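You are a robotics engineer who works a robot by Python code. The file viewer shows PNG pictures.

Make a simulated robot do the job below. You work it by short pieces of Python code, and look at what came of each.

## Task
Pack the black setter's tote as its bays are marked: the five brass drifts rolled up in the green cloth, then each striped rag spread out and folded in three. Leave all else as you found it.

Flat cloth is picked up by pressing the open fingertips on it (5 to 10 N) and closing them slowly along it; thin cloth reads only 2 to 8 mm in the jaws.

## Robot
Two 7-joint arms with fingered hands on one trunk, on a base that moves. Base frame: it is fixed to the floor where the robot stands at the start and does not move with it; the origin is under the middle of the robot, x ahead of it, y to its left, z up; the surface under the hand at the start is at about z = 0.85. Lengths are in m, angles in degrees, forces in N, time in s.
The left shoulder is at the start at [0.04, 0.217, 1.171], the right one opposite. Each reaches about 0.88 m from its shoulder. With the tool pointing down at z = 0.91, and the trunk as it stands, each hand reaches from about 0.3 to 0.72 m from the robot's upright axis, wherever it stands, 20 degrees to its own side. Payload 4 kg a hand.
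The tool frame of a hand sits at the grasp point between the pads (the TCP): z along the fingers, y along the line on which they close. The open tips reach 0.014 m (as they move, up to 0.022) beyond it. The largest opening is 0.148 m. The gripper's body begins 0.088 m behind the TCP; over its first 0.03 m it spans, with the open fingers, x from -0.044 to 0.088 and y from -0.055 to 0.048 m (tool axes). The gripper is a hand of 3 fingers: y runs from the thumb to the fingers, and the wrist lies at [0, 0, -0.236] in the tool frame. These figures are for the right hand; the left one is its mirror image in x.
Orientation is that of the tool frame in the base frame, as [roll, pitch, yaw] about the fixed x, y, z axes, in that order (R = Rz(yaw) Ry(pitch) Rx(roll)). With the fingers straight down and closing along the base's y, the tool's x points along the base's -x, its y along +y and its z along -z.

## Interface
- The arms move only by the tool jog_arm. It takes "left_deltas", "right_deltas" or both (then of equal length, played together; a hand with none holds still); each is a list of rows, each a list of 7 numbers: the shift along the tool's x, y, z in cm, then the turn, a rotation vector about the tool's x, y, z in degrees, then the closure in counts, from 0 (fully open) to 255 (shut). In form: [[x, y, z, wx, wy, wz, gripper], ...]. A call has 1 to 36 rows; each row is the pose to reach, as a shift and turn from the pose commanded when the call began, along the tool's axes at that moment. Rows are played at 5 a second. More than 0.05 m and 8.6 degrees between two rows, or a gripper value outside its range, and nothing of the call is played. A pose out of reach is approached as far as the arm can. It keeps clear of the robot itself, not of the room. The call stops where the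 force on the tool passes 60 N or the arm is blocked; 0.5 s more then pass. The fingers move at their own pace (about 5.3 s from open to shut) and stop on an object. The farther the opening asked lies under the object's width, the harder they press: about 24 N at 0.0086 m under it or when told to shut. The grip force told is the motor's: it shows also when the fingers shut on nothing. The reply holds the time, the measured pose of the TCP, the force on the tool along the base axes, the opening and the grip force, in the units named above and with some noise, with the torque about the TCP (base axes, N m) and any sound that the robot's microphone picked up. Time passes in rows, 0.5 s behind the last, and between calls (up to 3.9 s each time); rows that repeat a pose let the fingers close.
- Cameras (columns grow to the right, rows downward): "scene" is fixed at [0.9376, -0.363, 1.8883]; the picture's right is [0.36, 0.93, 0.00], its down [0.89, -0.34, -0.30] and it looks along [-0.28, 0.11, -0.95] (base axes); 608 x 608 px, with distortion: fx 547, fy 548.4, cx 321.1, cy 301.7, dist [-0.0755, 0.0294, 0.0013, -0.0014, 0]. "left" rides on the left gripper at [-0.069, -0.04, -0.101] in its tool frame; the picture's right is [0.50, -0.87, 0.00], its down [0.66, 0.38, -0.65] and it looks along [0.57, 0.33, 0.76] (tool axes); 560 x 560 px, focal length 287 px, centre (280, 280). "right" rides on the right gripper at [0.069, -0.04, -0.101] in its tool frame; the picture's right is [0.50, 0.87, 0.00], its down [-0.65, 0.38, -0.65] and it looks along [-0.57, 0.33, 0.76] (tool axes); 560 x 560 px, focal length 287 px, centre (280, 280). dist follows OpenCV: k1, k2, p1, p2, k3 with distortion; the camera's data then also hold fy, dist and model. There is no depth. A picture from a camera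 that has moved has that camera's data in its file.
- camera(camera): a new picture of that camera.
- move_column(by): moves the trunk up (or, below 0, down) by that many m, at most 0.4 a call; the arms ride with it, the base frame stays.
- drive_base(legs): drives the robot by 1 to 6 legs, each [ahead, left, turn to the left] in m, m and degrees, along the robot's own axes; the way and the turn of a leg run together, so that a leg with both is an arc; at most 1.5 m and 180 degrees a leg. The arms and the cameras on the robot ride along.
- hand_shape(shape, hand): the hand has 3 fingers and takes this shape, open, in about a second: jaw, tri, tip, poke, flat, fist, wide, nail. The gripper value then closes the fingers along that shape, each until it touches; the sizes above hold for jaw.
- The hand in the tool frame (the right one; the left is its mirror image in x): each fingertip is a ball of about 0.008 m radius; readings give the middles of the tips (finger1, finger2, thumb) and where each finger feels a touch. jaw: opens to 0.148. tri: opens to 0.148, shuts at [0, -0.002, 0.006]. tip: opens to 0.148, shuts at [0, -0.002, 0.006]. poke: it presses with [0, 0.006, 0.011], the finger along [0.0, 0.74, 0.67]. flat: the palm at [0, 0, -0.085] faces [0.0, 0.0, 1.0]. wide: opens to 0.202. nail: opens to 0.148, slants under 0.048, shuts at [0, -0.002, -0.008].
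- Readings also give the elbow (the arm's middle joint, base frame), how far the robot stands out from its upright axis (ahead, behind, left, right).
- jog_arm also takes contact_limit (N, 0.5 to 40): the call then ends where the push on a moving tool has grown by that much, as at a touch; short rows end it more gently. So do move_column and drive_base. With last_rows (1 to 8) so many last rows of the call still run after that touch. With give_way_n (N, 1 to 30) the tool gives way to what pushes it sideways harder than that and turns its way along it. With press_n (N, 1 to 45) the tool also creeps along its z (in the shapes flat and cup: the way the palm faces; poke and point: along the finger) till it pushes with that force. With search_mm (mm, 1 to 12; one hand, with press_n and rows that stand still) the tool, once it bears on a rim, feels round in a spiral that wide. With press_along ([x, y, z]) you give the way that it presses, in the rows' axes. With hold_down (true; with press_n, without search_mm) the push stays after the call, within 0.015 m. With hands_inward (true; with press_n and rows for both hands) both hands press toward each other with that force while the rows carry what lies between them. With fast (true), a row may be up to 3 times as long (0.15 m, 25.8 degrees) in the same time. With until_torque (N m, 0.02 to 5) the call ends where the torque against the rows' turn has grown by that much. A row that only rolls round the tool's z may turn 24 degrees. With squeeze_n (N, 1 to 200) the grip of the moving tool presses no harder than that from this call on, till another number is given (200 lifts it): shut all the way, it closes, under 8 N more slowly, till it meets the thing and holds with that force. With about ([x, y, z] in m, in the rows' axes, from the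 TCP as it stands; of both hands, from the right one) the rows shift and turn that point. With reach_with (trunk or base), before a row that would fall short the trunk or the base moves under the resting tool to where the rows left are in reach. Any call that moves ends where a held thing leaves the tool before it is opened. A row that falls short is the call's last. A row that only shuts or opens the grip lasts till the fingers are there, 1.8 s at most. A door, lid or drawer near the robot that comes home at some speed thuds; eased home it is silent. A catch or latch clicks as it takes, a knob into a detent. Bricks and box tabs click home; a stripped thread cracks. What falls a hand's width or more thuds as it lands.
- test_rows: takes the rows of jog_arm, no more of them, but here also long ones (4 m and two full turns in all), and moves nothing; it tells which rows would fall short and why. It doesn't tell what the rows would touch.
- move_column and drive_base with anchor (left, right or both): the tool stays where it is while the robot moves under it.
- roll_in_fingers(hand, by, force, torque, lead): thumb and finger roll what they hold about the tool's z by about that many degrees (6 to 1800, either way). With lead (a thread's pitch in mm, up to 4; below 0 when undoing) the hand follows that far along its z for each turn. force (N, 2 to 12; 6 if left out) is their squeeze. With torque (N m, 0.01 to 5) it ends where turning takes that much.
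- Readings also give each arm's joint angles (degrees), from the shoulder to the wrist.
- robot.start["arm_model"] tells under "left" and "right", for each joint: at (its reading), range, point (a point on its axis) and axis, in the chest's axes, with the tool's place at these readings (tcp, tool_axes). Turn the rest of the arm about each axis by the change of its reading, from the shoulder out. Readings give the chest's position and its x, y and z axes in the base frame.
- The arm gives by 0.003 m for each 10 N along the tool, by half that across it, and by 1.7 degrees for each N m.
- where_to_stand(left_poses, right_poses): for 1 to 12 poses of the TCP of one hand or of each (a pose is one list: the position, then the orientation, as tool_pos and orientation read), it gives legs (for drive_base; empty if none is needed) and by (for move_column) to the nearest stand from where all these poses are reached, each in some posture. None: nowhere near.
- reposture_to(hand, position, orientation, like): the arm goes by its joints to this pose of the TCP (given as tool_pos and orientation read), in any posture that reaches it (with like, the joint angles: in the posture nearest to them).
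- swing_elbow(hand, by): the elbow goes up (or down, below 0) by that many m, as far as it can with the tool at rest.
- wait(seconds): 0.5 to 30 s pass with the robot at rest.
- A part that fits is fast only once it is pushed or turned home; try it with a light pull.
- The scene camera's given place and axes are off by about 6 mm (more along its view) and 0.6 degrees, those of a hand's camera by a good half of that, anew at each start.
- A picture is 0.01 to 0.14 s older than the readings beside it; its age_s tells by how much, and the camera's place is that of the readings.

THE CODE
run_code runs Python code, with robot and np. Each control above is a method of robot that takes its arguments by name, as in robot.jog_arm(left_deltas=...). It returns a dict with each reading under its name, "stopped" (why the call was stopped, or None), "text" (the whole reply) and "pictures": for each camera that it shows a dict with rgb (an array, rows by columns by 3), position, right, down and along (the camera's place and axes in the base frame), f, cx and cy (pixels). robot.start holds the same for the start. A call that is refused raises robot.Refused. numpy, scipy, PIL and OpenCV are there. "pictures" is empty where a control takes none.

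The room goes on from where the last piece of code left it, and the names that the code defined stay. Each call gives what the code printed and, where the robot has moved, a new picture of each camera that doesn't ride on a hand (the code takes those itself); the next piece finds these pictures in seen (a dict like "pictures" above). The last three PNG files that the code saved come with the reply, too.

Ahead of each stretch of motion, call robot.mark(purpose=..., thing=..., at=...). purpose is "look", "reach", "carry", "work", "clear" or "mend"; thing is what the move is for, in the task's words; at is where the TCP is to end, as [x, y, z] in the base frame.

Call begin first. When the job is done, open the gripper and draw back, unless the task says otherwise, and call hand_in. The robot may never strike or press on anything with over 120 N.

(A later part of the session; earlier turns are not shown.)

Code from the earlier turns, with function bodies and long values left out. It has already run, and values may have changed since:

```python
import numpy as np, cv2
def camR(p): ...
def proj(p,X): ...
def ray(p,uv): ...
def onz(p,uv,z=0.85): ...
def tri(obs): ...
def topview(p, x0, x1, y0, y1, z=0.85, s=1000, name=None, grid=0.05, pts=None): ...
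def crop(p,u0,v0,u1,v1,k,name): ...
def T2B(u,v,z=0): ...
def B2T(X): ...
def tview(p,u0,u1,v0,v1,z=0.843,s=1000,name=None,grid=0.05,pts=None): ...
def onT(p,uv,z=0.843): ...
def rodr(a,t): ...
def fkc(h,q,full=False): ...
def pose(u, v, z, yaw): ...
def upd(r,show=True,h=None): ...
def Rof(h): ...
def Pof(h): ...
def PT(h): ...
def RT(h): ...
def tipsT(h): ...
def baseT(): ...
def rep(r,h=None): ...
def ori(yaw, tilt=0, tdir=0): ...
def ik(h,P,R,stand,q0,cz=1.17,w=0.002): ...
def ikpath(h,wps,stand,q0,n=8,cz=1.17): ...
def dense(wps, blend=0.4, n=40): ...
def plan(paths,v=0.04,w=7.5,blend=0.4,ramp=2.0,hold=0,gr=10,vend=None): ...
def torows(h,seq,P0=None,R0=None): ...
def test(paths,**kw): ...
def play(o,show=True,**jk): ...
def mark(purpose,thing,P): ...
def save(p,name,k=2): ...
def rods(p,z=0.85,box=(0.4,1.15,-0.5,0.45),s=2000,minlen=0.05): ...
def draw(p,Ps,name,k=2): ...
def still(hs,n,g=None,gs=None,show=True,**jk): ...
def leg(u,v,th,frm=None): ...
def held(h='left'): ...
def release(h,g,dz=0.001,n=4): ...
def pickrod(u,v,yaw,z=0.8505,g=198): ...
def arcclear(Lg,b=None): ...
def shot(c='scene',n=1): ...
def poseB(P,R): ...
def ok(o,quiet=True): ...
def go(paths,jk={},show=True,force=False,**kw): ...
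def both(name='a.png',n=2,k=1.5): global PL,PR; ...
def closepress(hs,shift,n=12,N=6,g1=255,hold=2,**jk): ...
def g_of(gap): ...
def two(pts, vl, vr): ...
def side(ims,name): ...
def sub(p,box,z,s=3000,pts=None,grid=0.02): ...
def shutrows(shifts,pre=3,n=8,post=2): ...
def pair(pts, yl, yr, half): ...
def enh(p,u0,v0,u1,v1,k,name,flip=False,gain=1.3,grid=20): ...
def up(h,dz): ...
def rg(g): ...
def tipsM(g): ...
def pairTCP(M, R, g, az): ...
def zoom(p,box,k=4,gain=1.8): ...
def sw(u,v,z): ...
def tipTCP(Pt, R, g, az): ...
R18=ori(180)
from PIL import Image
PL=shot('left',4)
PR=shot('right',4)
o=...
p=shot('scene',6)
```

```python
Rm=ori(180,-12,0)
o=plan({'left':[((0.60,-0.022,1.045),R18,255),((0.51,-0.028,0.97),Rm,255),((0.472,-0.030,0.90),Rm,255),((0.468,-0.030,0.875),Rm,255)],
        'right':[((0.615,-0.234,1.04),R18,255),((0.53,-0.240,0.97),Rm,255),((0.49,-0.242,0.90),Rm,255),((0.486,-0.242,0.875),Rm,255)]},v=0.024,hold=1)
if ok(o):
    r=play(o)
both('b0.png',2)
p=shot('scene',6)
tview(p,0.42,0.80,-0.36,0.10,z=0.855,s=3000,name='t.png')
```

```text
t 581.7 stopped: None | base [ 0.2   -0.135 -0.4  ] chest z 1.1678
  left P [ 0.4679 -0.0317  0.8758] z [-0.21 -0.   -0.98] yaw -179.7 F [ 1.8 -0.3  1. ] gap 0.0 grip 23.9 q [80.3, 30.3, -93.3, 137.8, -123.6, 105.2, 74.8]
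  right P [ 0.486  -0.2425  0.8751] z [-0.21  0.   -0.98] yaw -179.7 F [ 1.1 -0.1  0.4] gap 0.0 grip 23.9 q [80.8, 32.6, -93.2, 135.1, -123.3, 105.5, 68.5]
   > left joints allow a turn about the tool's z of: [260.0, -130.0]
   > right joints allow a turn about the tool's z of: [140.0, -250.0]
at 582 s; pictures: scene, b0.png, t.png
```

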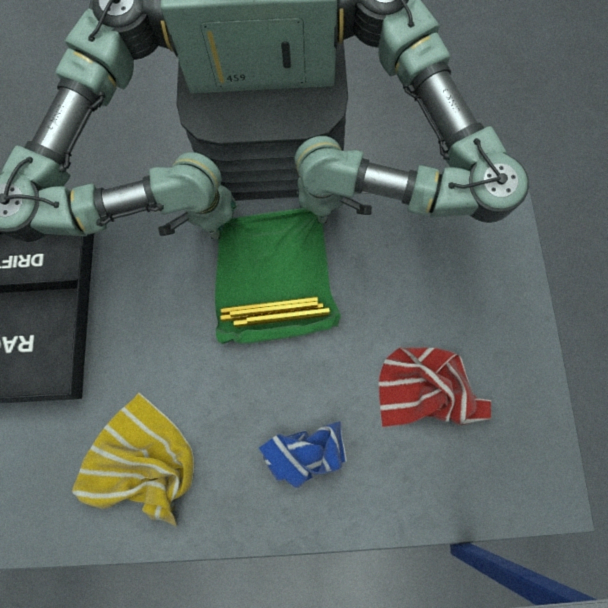

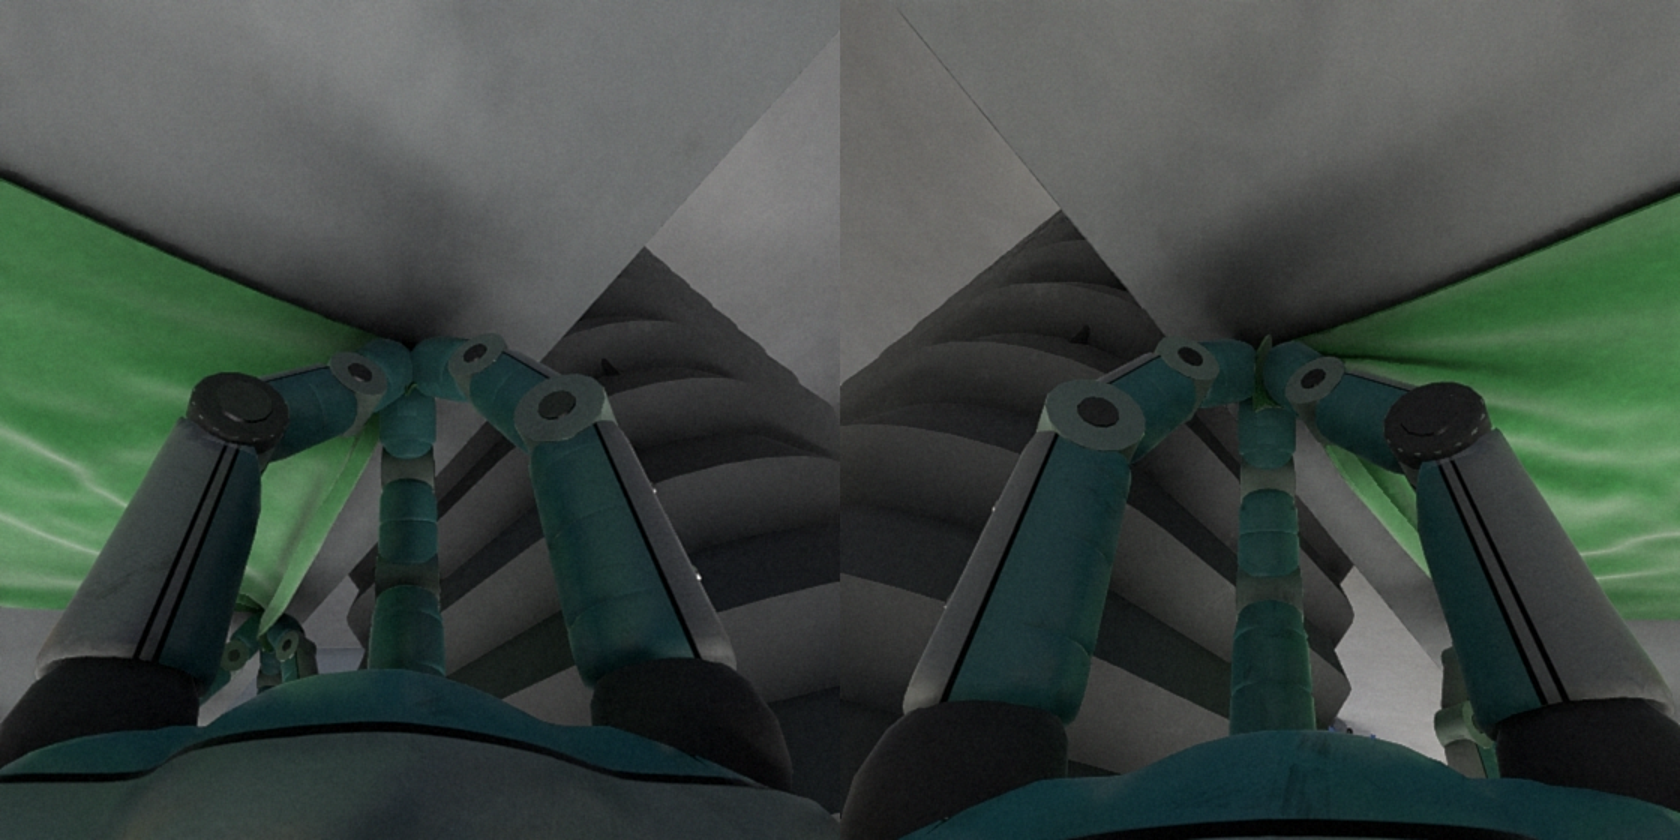

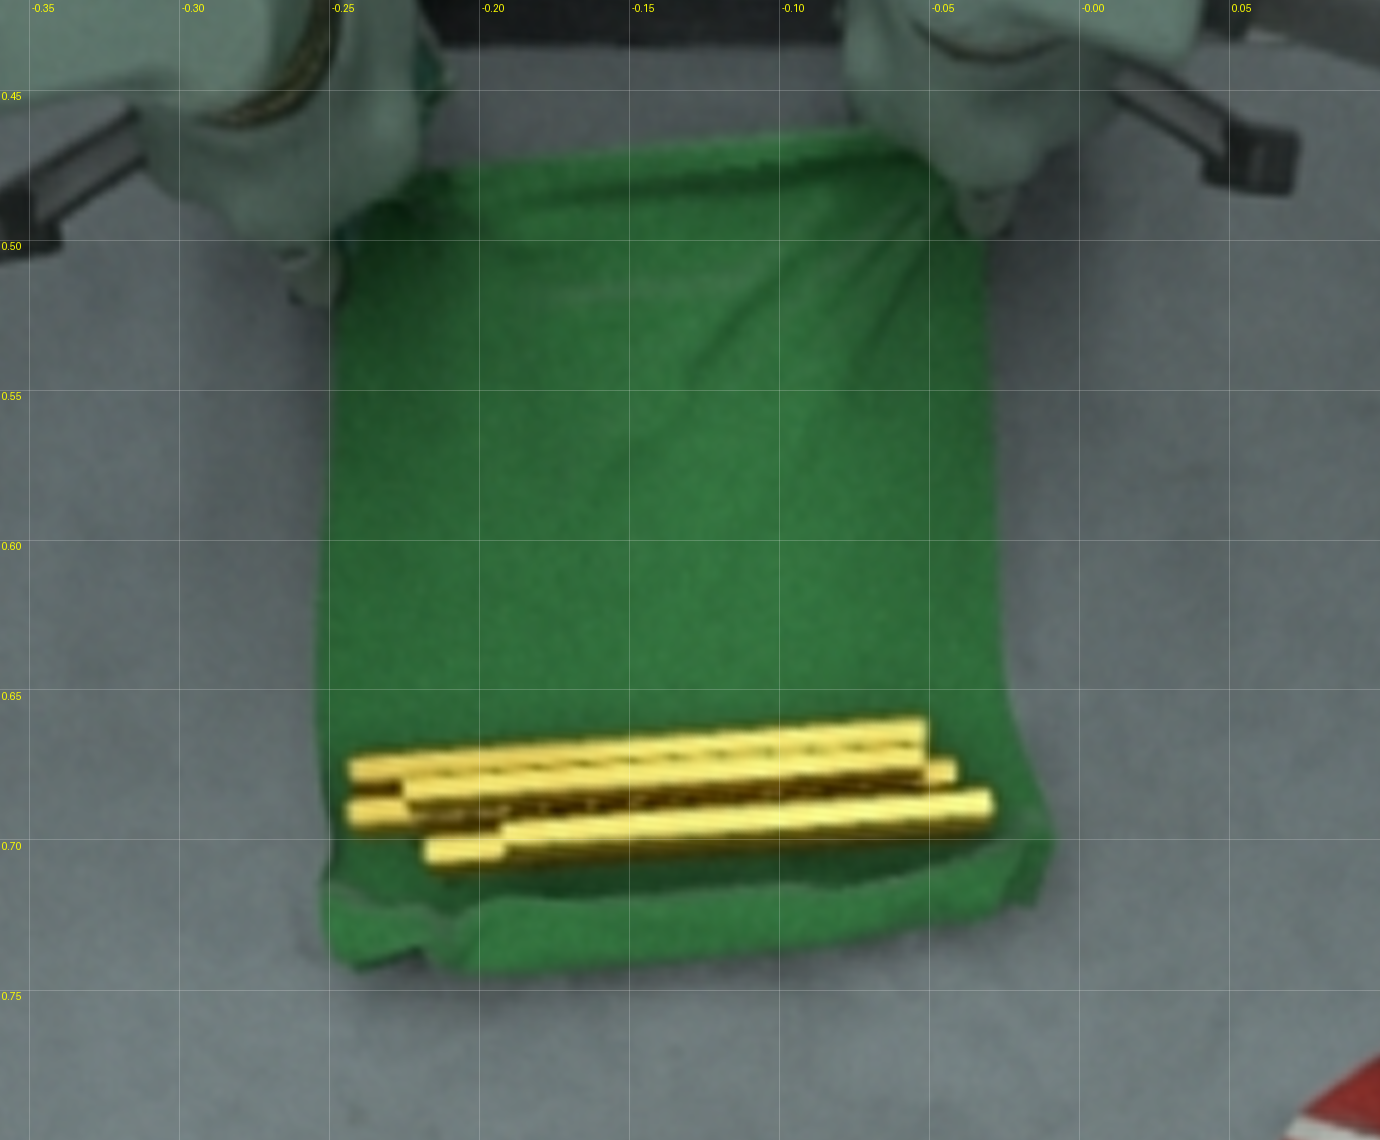

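```python
mark('clear','green cloth',(0.46,-0.01,0.92))
r=go({'left':[((0.462,-0.022,0.876),Rm,208),((0.46,-0.008,0.888),Rm,196),((0.49,0.0,0.925),Rm,194)],
      'right':[((0.478,-0.252,0.876),Rm,208),((0.474,-0.268,0.888),Rm,196),((0.50,-0.275,0.925),Rm,194)]},v=0.015,gr=12,hold=1)
both('b0.png',3)
p=shot('scene',6)
tview(p,0.42,0.80,-0.36,0.10,z=0.855,s=3000,name='t.png')
```

```text
t 584.6 stopped: None | base [ 0.2   -0.135 -0.4  ] chest z 1.1678
  left P [ 4.897e-01 -1.000e-04  9.245e-01] z [-0.2  -0.   -0.98] yaw 179.8 F [ 0.1 -0.1  0.3] gap 0.0348 grip 0.1 q [87.3, 36.8, -89.4, 137.2, -115.3, 107.7, 66.0]
  right P [ 0.4998 -0.2748  0.9256] z [-0.21 -0.   -0.98] yaw 180.0 F [-0.4 -0.5  0.1] gap 0.0359 grip 0.1 q [87.5, 38.7, -89.4, 135.2, -115.2, 108.8, 61.4]
   > left joints allow a turn about the tool's z of: [240.0, -140.0]
   > right joints allow a turn about the tool's z of: [140.0, -240.0]
at 585 s; pictures: scene, b0.png, t.png
```

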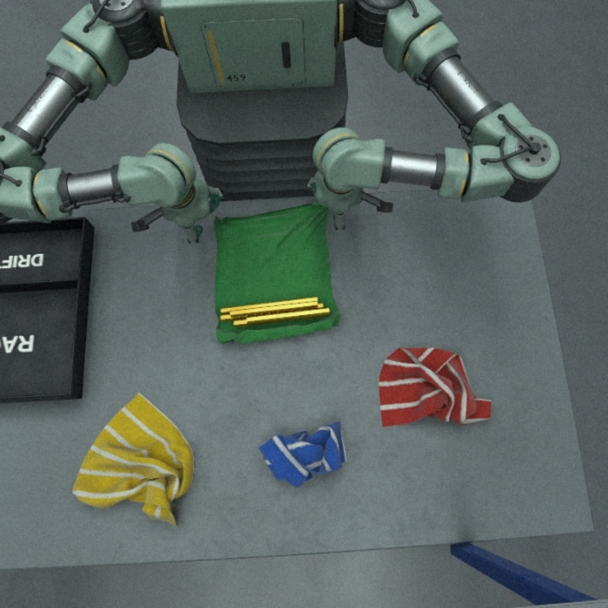

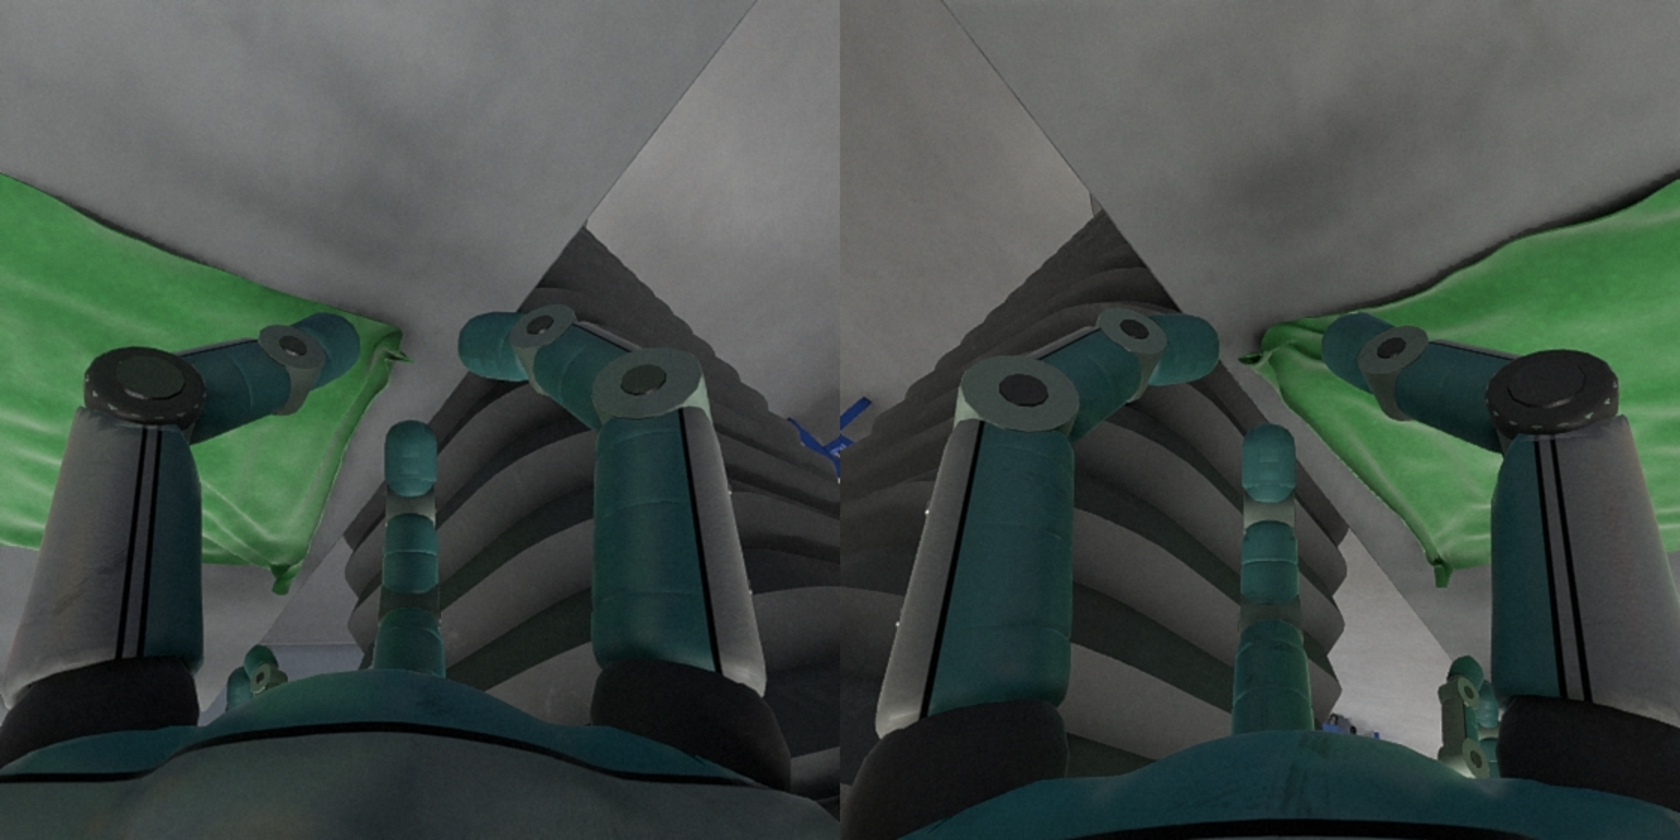

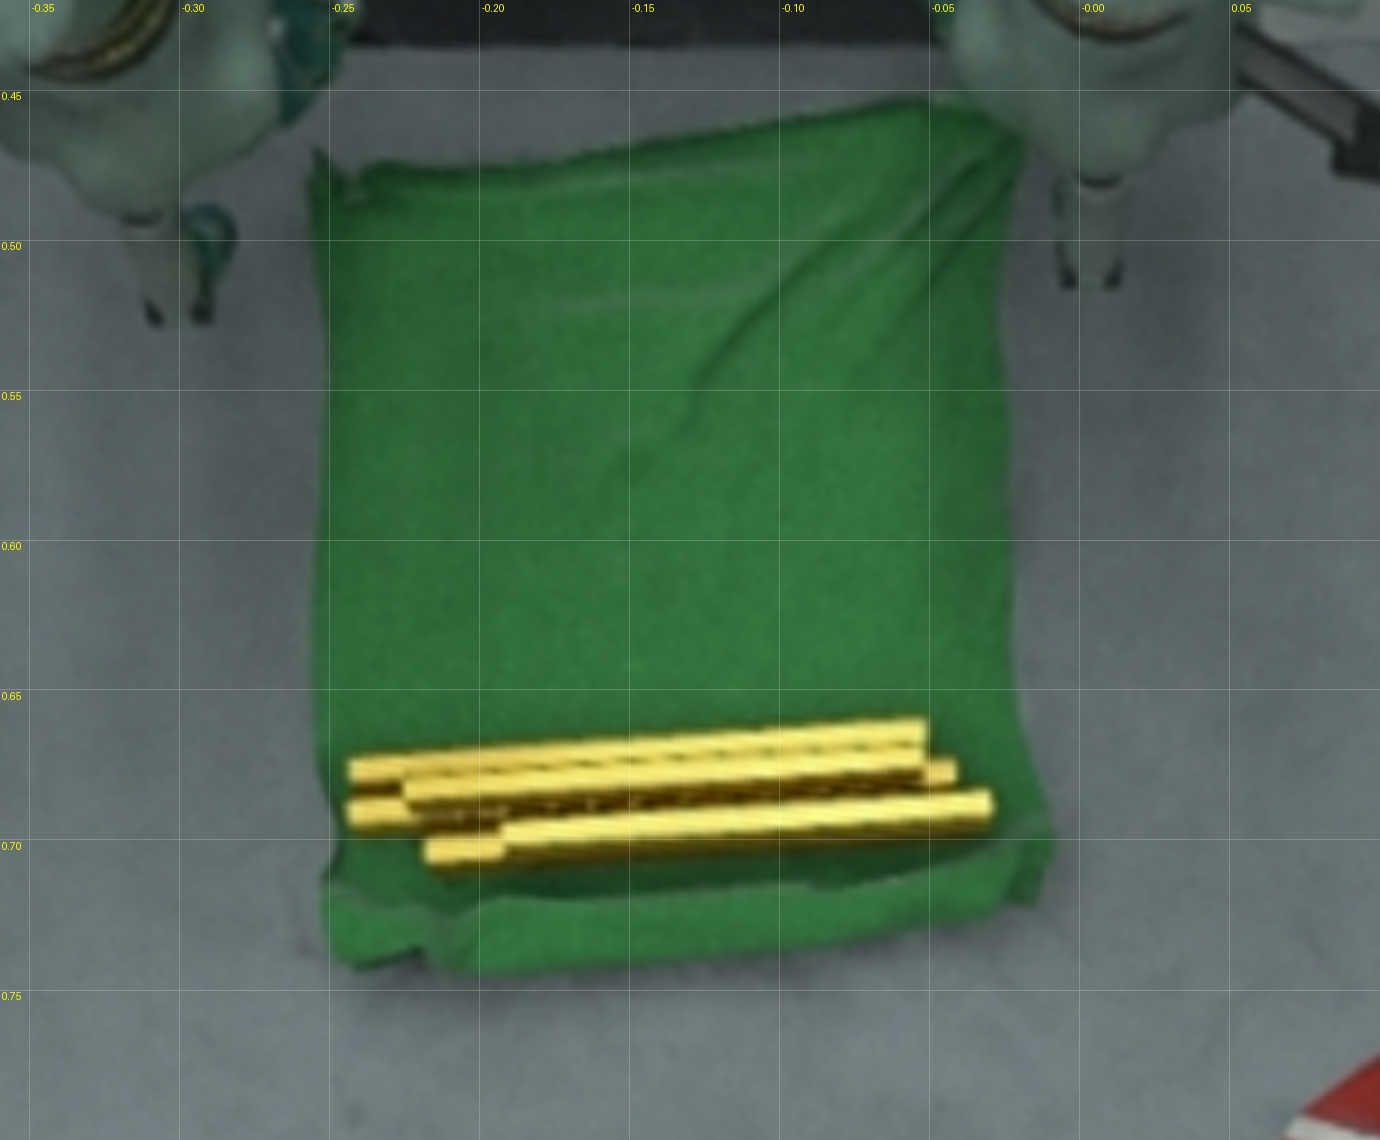

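```python
mark('reach','green cloth',(0.725,-0.005,0.90))
r=go({'left':[((0.62,0.0,0.935),R18,194),((0.725,-0.008,0.905),R18,194)],
      'right':[((0.63,-0.27,0.935),R18,194),((0.745,-0.255,0.905),R18,194)]},v=0.035,hold=2)
both('b0.png',4)
Image.fromarray(np.concatenate([zoom(PR,(190,190,390,400),5,1.7),zoom(PL,(170,190,370,400),5,1.7)],1)).save('z2.png')
side([sub(PR,(0.66,0.78,-0.29,-0.16),0.856,5500),sub(PL,(0.66,0.78,-0.09,0.04),0.856,5500)],'t.png')
```

```text
t 587.1 stopped: None | base [ 0.2   -0.135 -0.4  ] chest z 1.1678
  left P [ 0.7249 -0.0067  0.9045] z [-0.01  0.   -1.  ] yaw -179.9 F [-0.5  0.5  0.1] gap 0.0348 grip 0.1 q [91.3, 28.5, -96.7, 94.3, -120.8, 101.4, 34.6]
  right P [ 0.745  -0.2552  0.9044] z [-0.   -0.01 -1.  ] yaw -179.9 F [-0.9 -0.5  0.3] gap 0.0359 grip 0.0 q [91.0, 26.1, -96.3, 88.2, -120.6, 101.7, 30.1]
   > left_mean force: [0.03, 0.22, 0.26]
   > right_mean force: [-0.26, -0.32, 0.3]
   > left joints allow a turn about the tool's z of: [210.0, -160.0]
   > right joints allow a turn about the tool's z of: [170.0, -200.0]
at 587 s; pictures: scene, b0.png, z2.png, t.png
```

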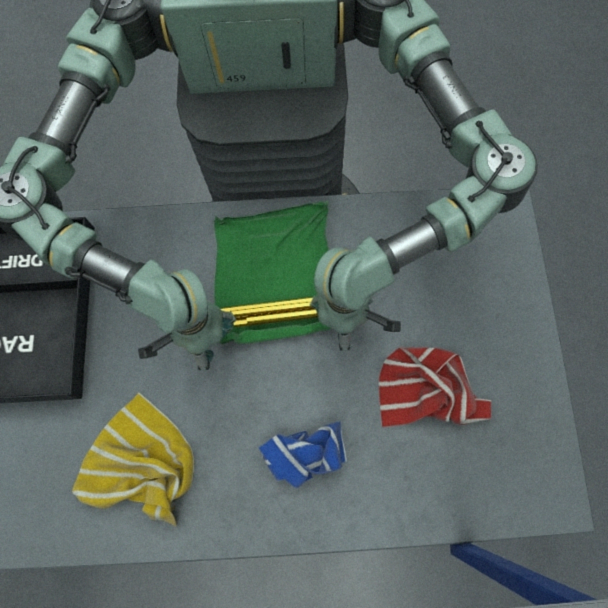

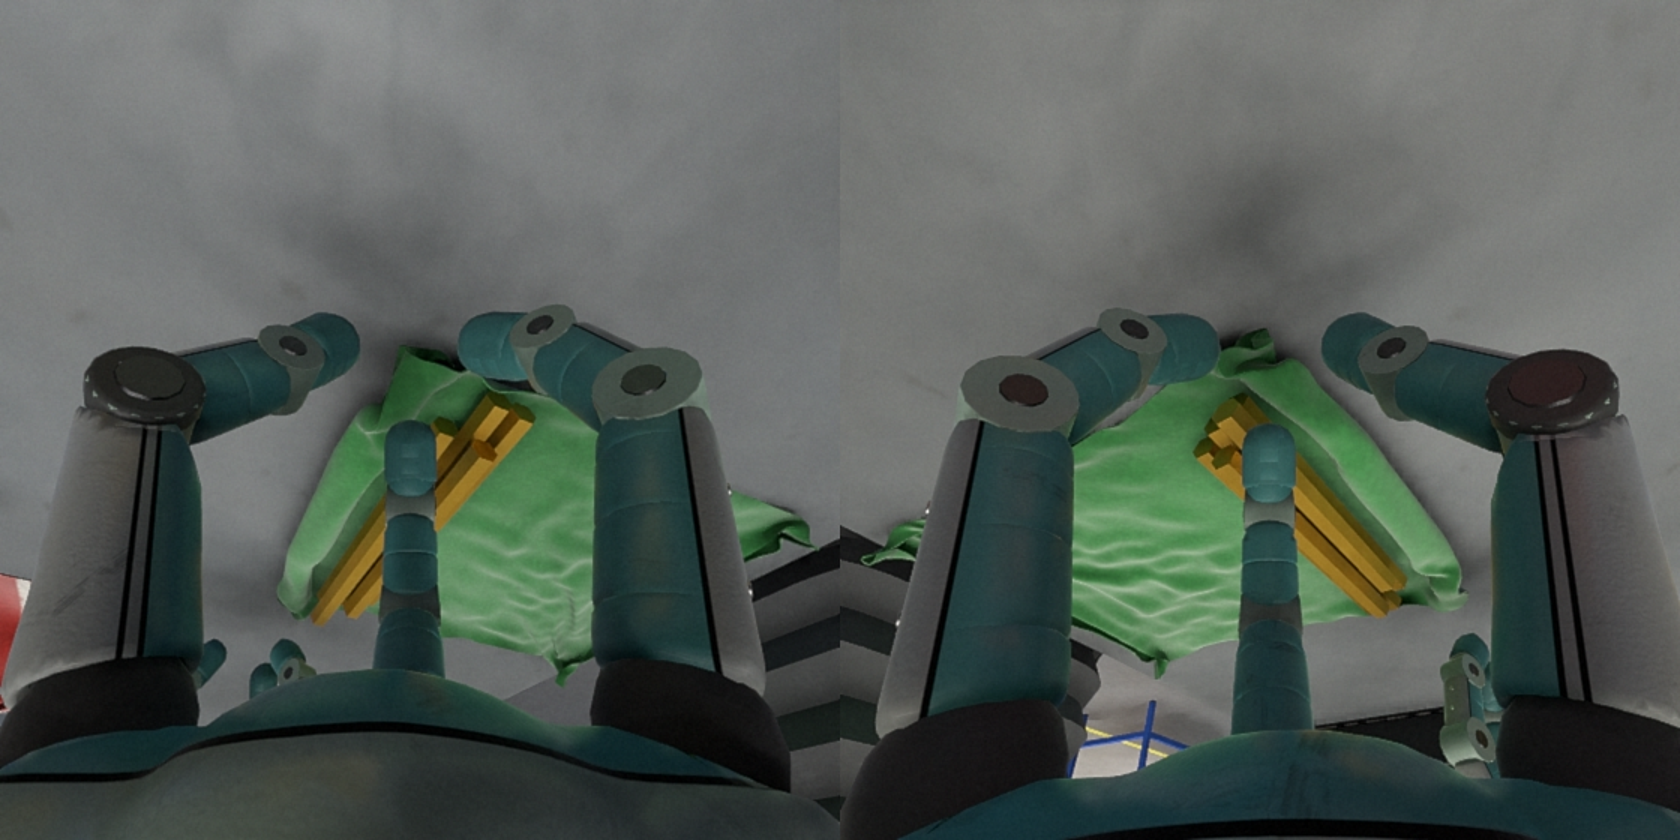

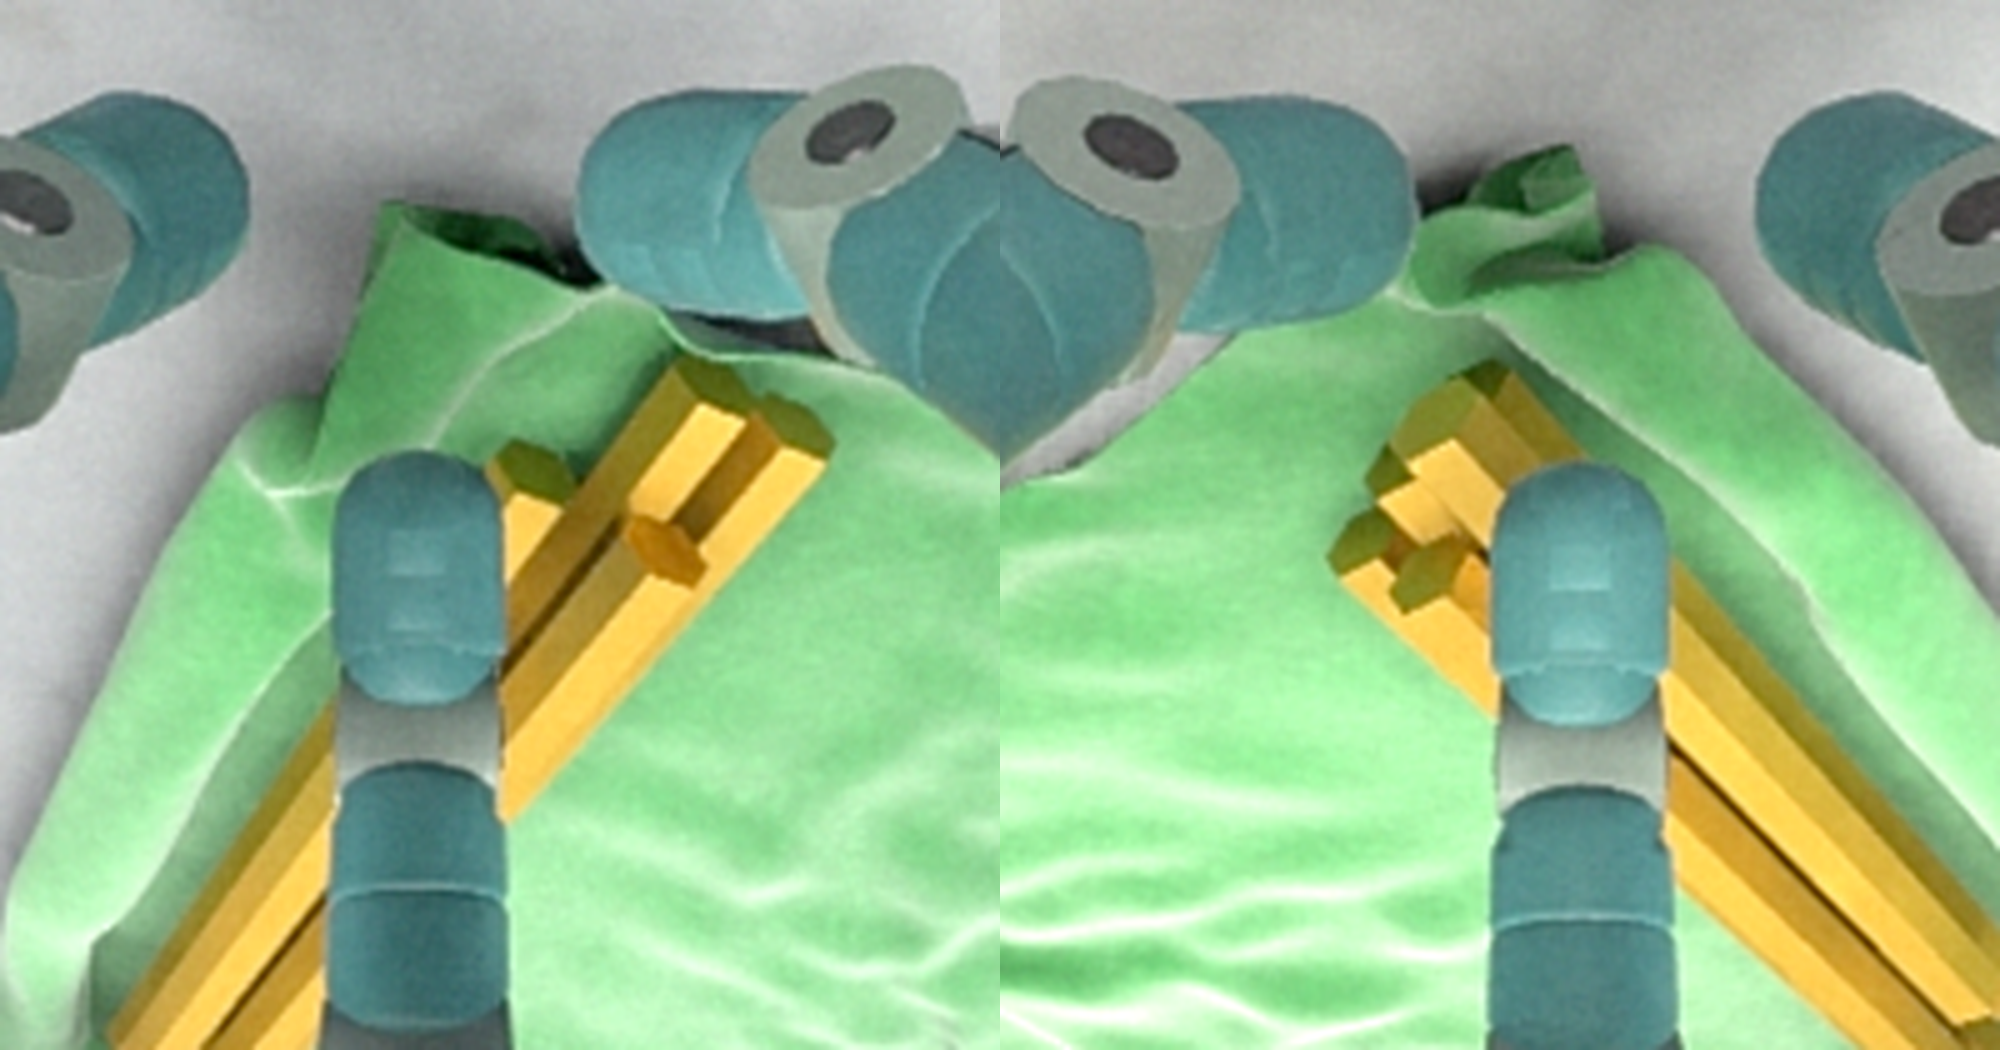

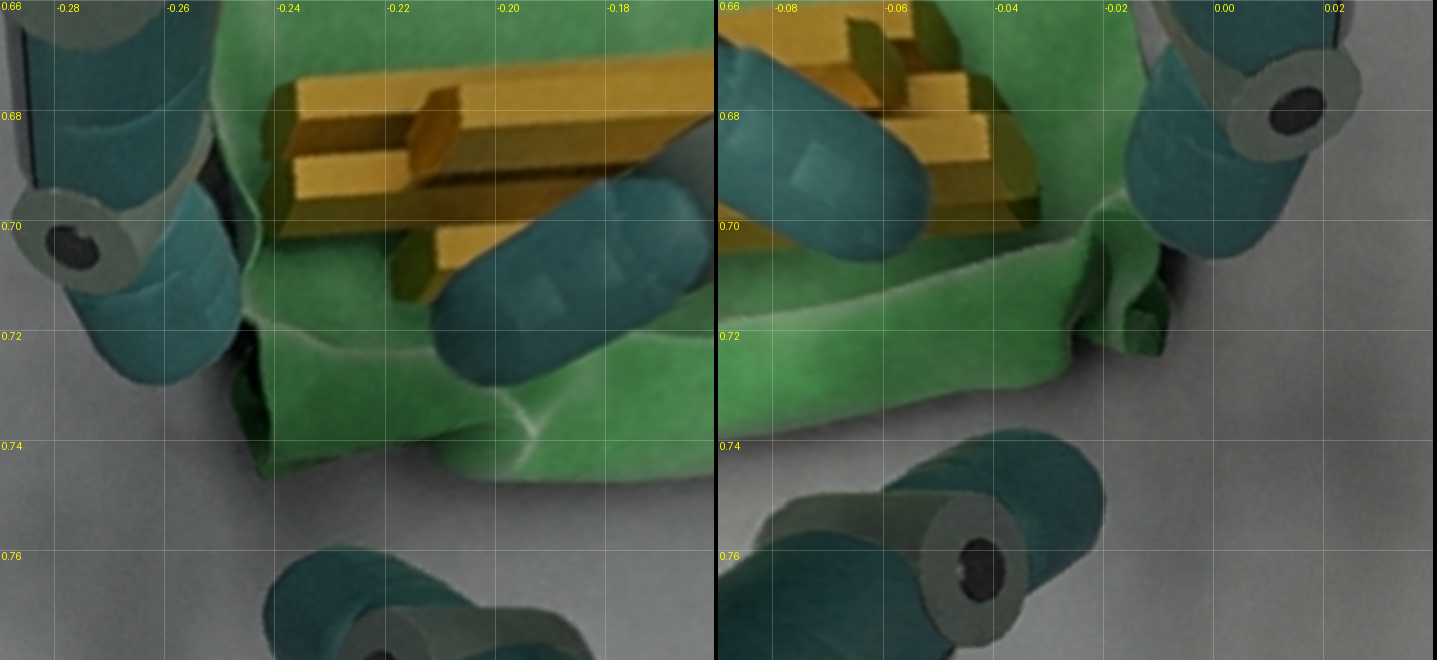

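```python
mark('reach','green cloth',(0.73,-0.011,0.867))
r=go({'left':[((0.730,-0.011,0.870),R18,200)],'right':[((0.744,-0.242,0.870),R18,198)]},v=0.012,ramp=1,show=False)
r=play(shutrows({'left':(0,0,0),'right':(0,0,0)},pre=3,n=7),press_n=8)
if not r['stopped']:
    mark('work','green cloth',(0.725,-0.012,0.90))
    r=go({'left':[((0.727,-0.012,0.895),R18,255)],'right':[((0.741,-0.241,0.895),R18,255)]},v=0.008,hold=2)
both('b0.png',3)
p=shot('scene',6)
tview(p,0.62,0.80,-0.30,0.04,z=0.865,s=4000,name='t.png')
```

```text
t 593.2 stopped: None | base [ 0.2   -0.135 -0.4  ] chest z 1.1677
  left P [ 0.7311 -0.0114  0.866 ] z [ 0.01 -0.01 -1.  ] yaw -180.0 F [0.8 1.5 9. ] gap 0.0 grip 24.0 q [86.9, 27.5, -97.1, 91.9, -123.1, 97.1, 35.6]
  right P [ 0.745  -0.2425  0.8652] z [ 0.01  0.   -1.  ] yaw 180.0 F [ 1.4 -1.8  7.1] gap 0.0 grip 24.0 q [86.6, 24.4, -96.6, 86.8, -123.0, 97.7, 32.9]
   > left_mean force: [0.43, 0.55, 7.12]
   > right_mean force: [0.03, -0.93, 6.84]
   > left joints allow a turn about the tool's z of: [210.0, -160.0]
   > right joints allow a turn about the tool's z of: [160.0, -210.0]
t 595.4 stopped: None | base [ 0.2   -0.135 -0.4  ] chest z 1.1678
  left P [ 0.7265 -0.0121  0.8915] z [-0.01  0.   -1.  ] yaw -180.0 F [0.6 0.5 0.2] gap 0.0032 grip 0.0 q [90.0, 27.6, -97.0, 93.2, -121.4, 100.2, 35.1]
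  right P [ 0.7404 -0.2407  0.8912] z [-0.01  0.   -1.  ] yaw -180.0 F [-0.  -0.9  0.5] gap 0.0 grip 24.1 q [89.4, 24.8, -96.2, 88.4, -121.2, 100.4, 32.5]
   > left_mean force: [0.38, 0.34, 0.11]
   > right_mean force: [-0.42, -0.89, 0.21]
   > left joints allow a turn about the tool's z of: [210.0, -160.0]
   > right joints allow a turn about the tool's z of: [160.0, -210.0]
at 595 s; pictures: scene, b0.png, t.png
```

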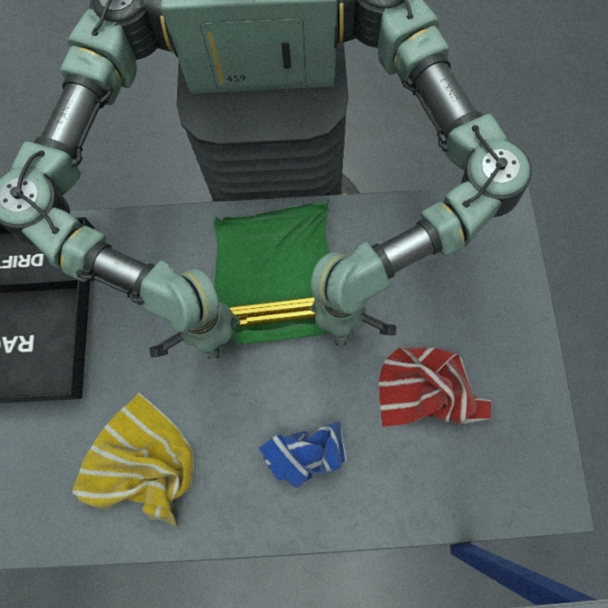

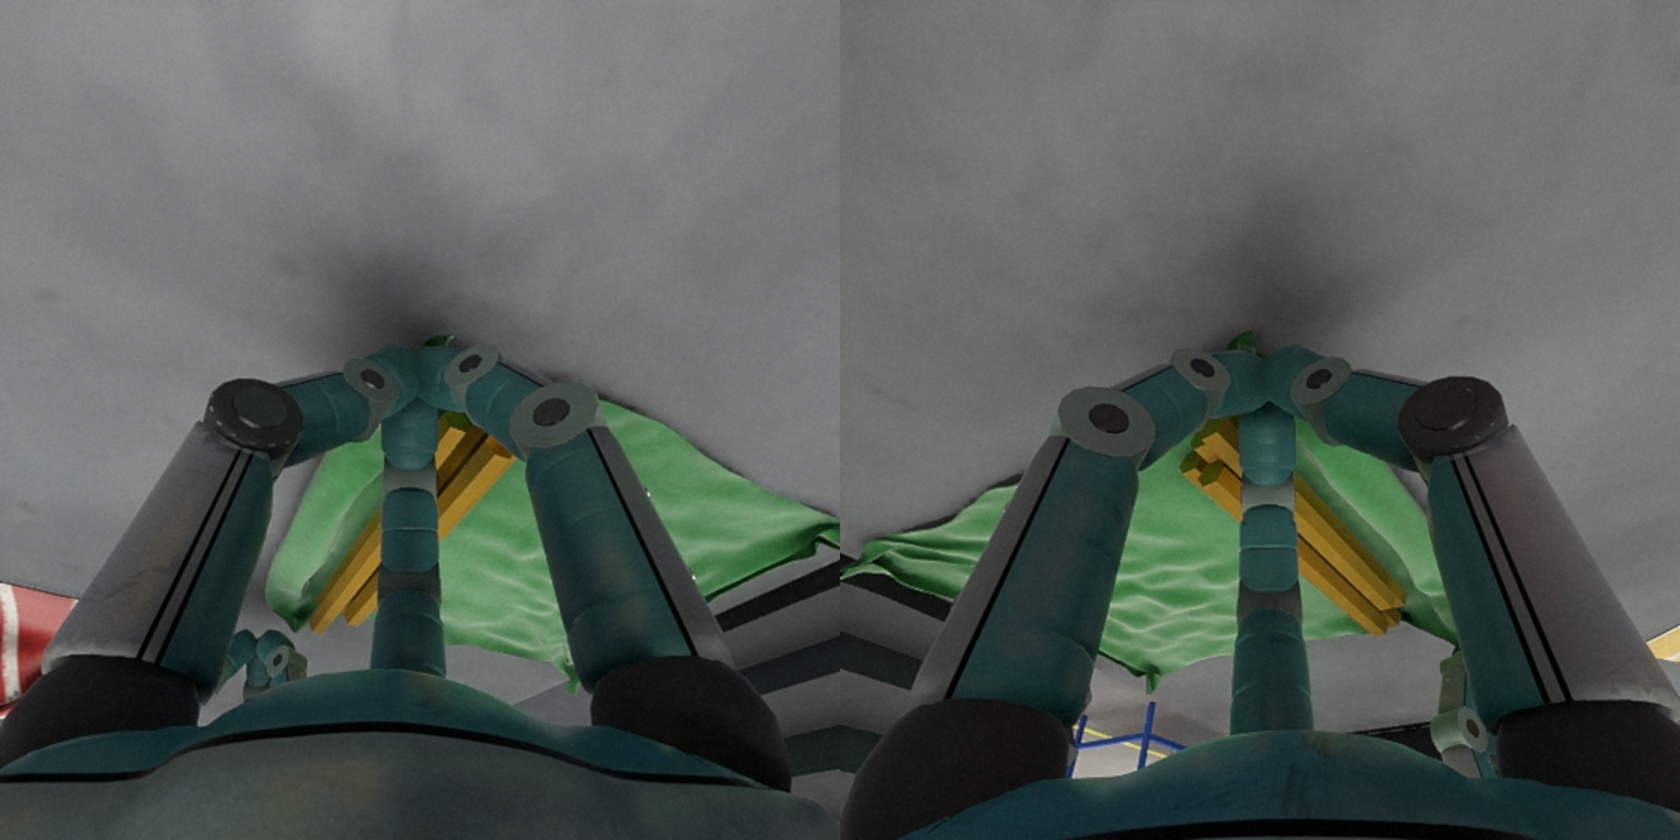

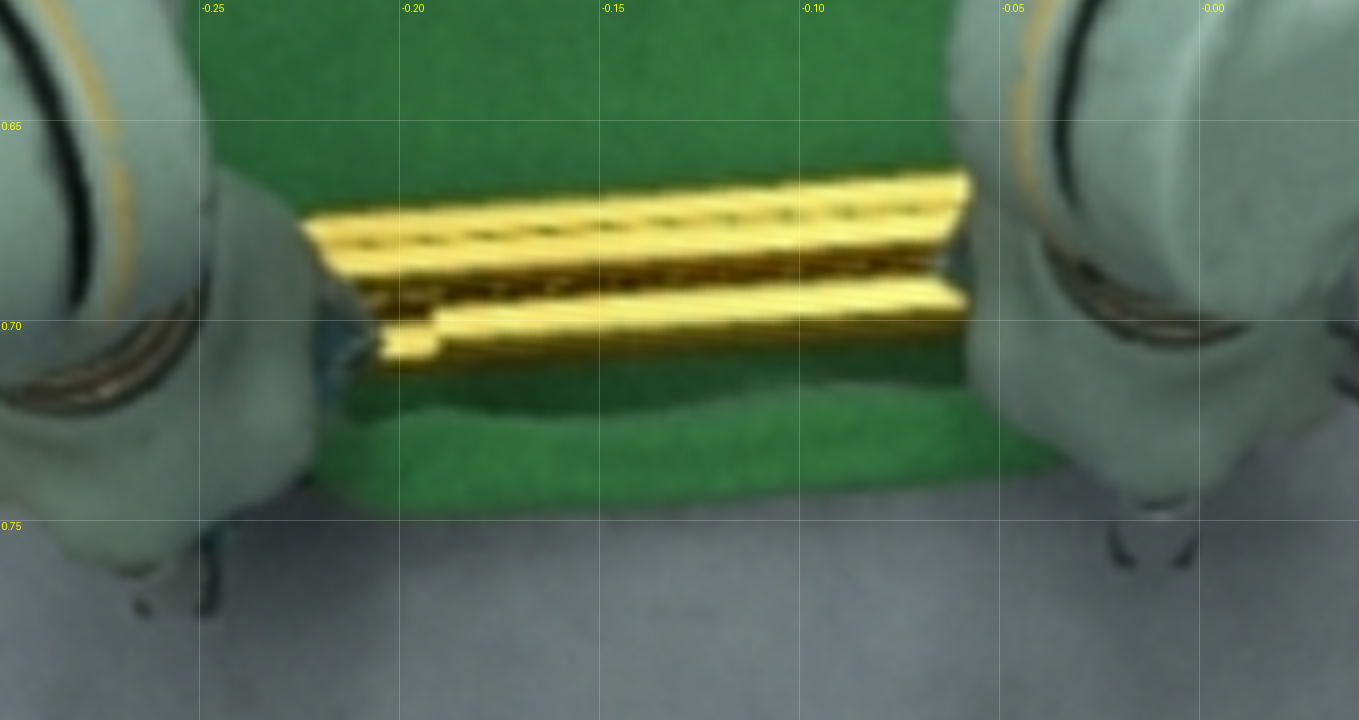

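```python
mark('mend','green cloth',(0.735,-0.25,0.912))
r=go({'left':[((0.735,-0.002,0.893),R18,190)],'right':[((0.737,-0.25,0.91),R18,255)]},v=0.008,hold=2)
both('b0.png',4)
Image.fromarray(np.concatenate([zoom(PR,(150,190,350,440),5,1.7),zoom(PL,(220,190,420,440),5,1.7)],1)).save('z2.png')
p=shot('scene',6)
tview(p,0.62,0.80,-0.30,0.04,z=0.865,s=4000,name='t.png')
```

```text
t 597.8 stopped: None | base [ 0.2   -0.135 -0.4  ] chest z 1.1678
  left P [ 0.7351 -0.0023  0.893 ] z [ 0.   -0.01 -1.  ] yaw -180.0 F [-0.2  0.   0.2] gap 0.0371 grip 0.0 q [90.1, 28.6, -96.9, 92.0, -121.0, 99.5, 33.1]
  right P [ 0.7367 -0.2498  0.9099] z [ 0.  0. -1.] yaw 180.0 F [-0.1 -0.4 -0.3] gap 0.0 grip 23.9 q [91.4, 26.6, -95.9, 90.8, -120.7, 101.7, 32.4]
   > left_mean force: [-0.3, 0.32, 0.33]
   > right_mean force: [-0.4, -0.42, -0.29]
   > left joints allow a turn about the tool's z of: [210.0, -160.0]
   > right joints allow a turn about the tool's z of: [160.0, -210.0]
at 604 s; pictures: scene, b0.png, z2.png, t.png
```

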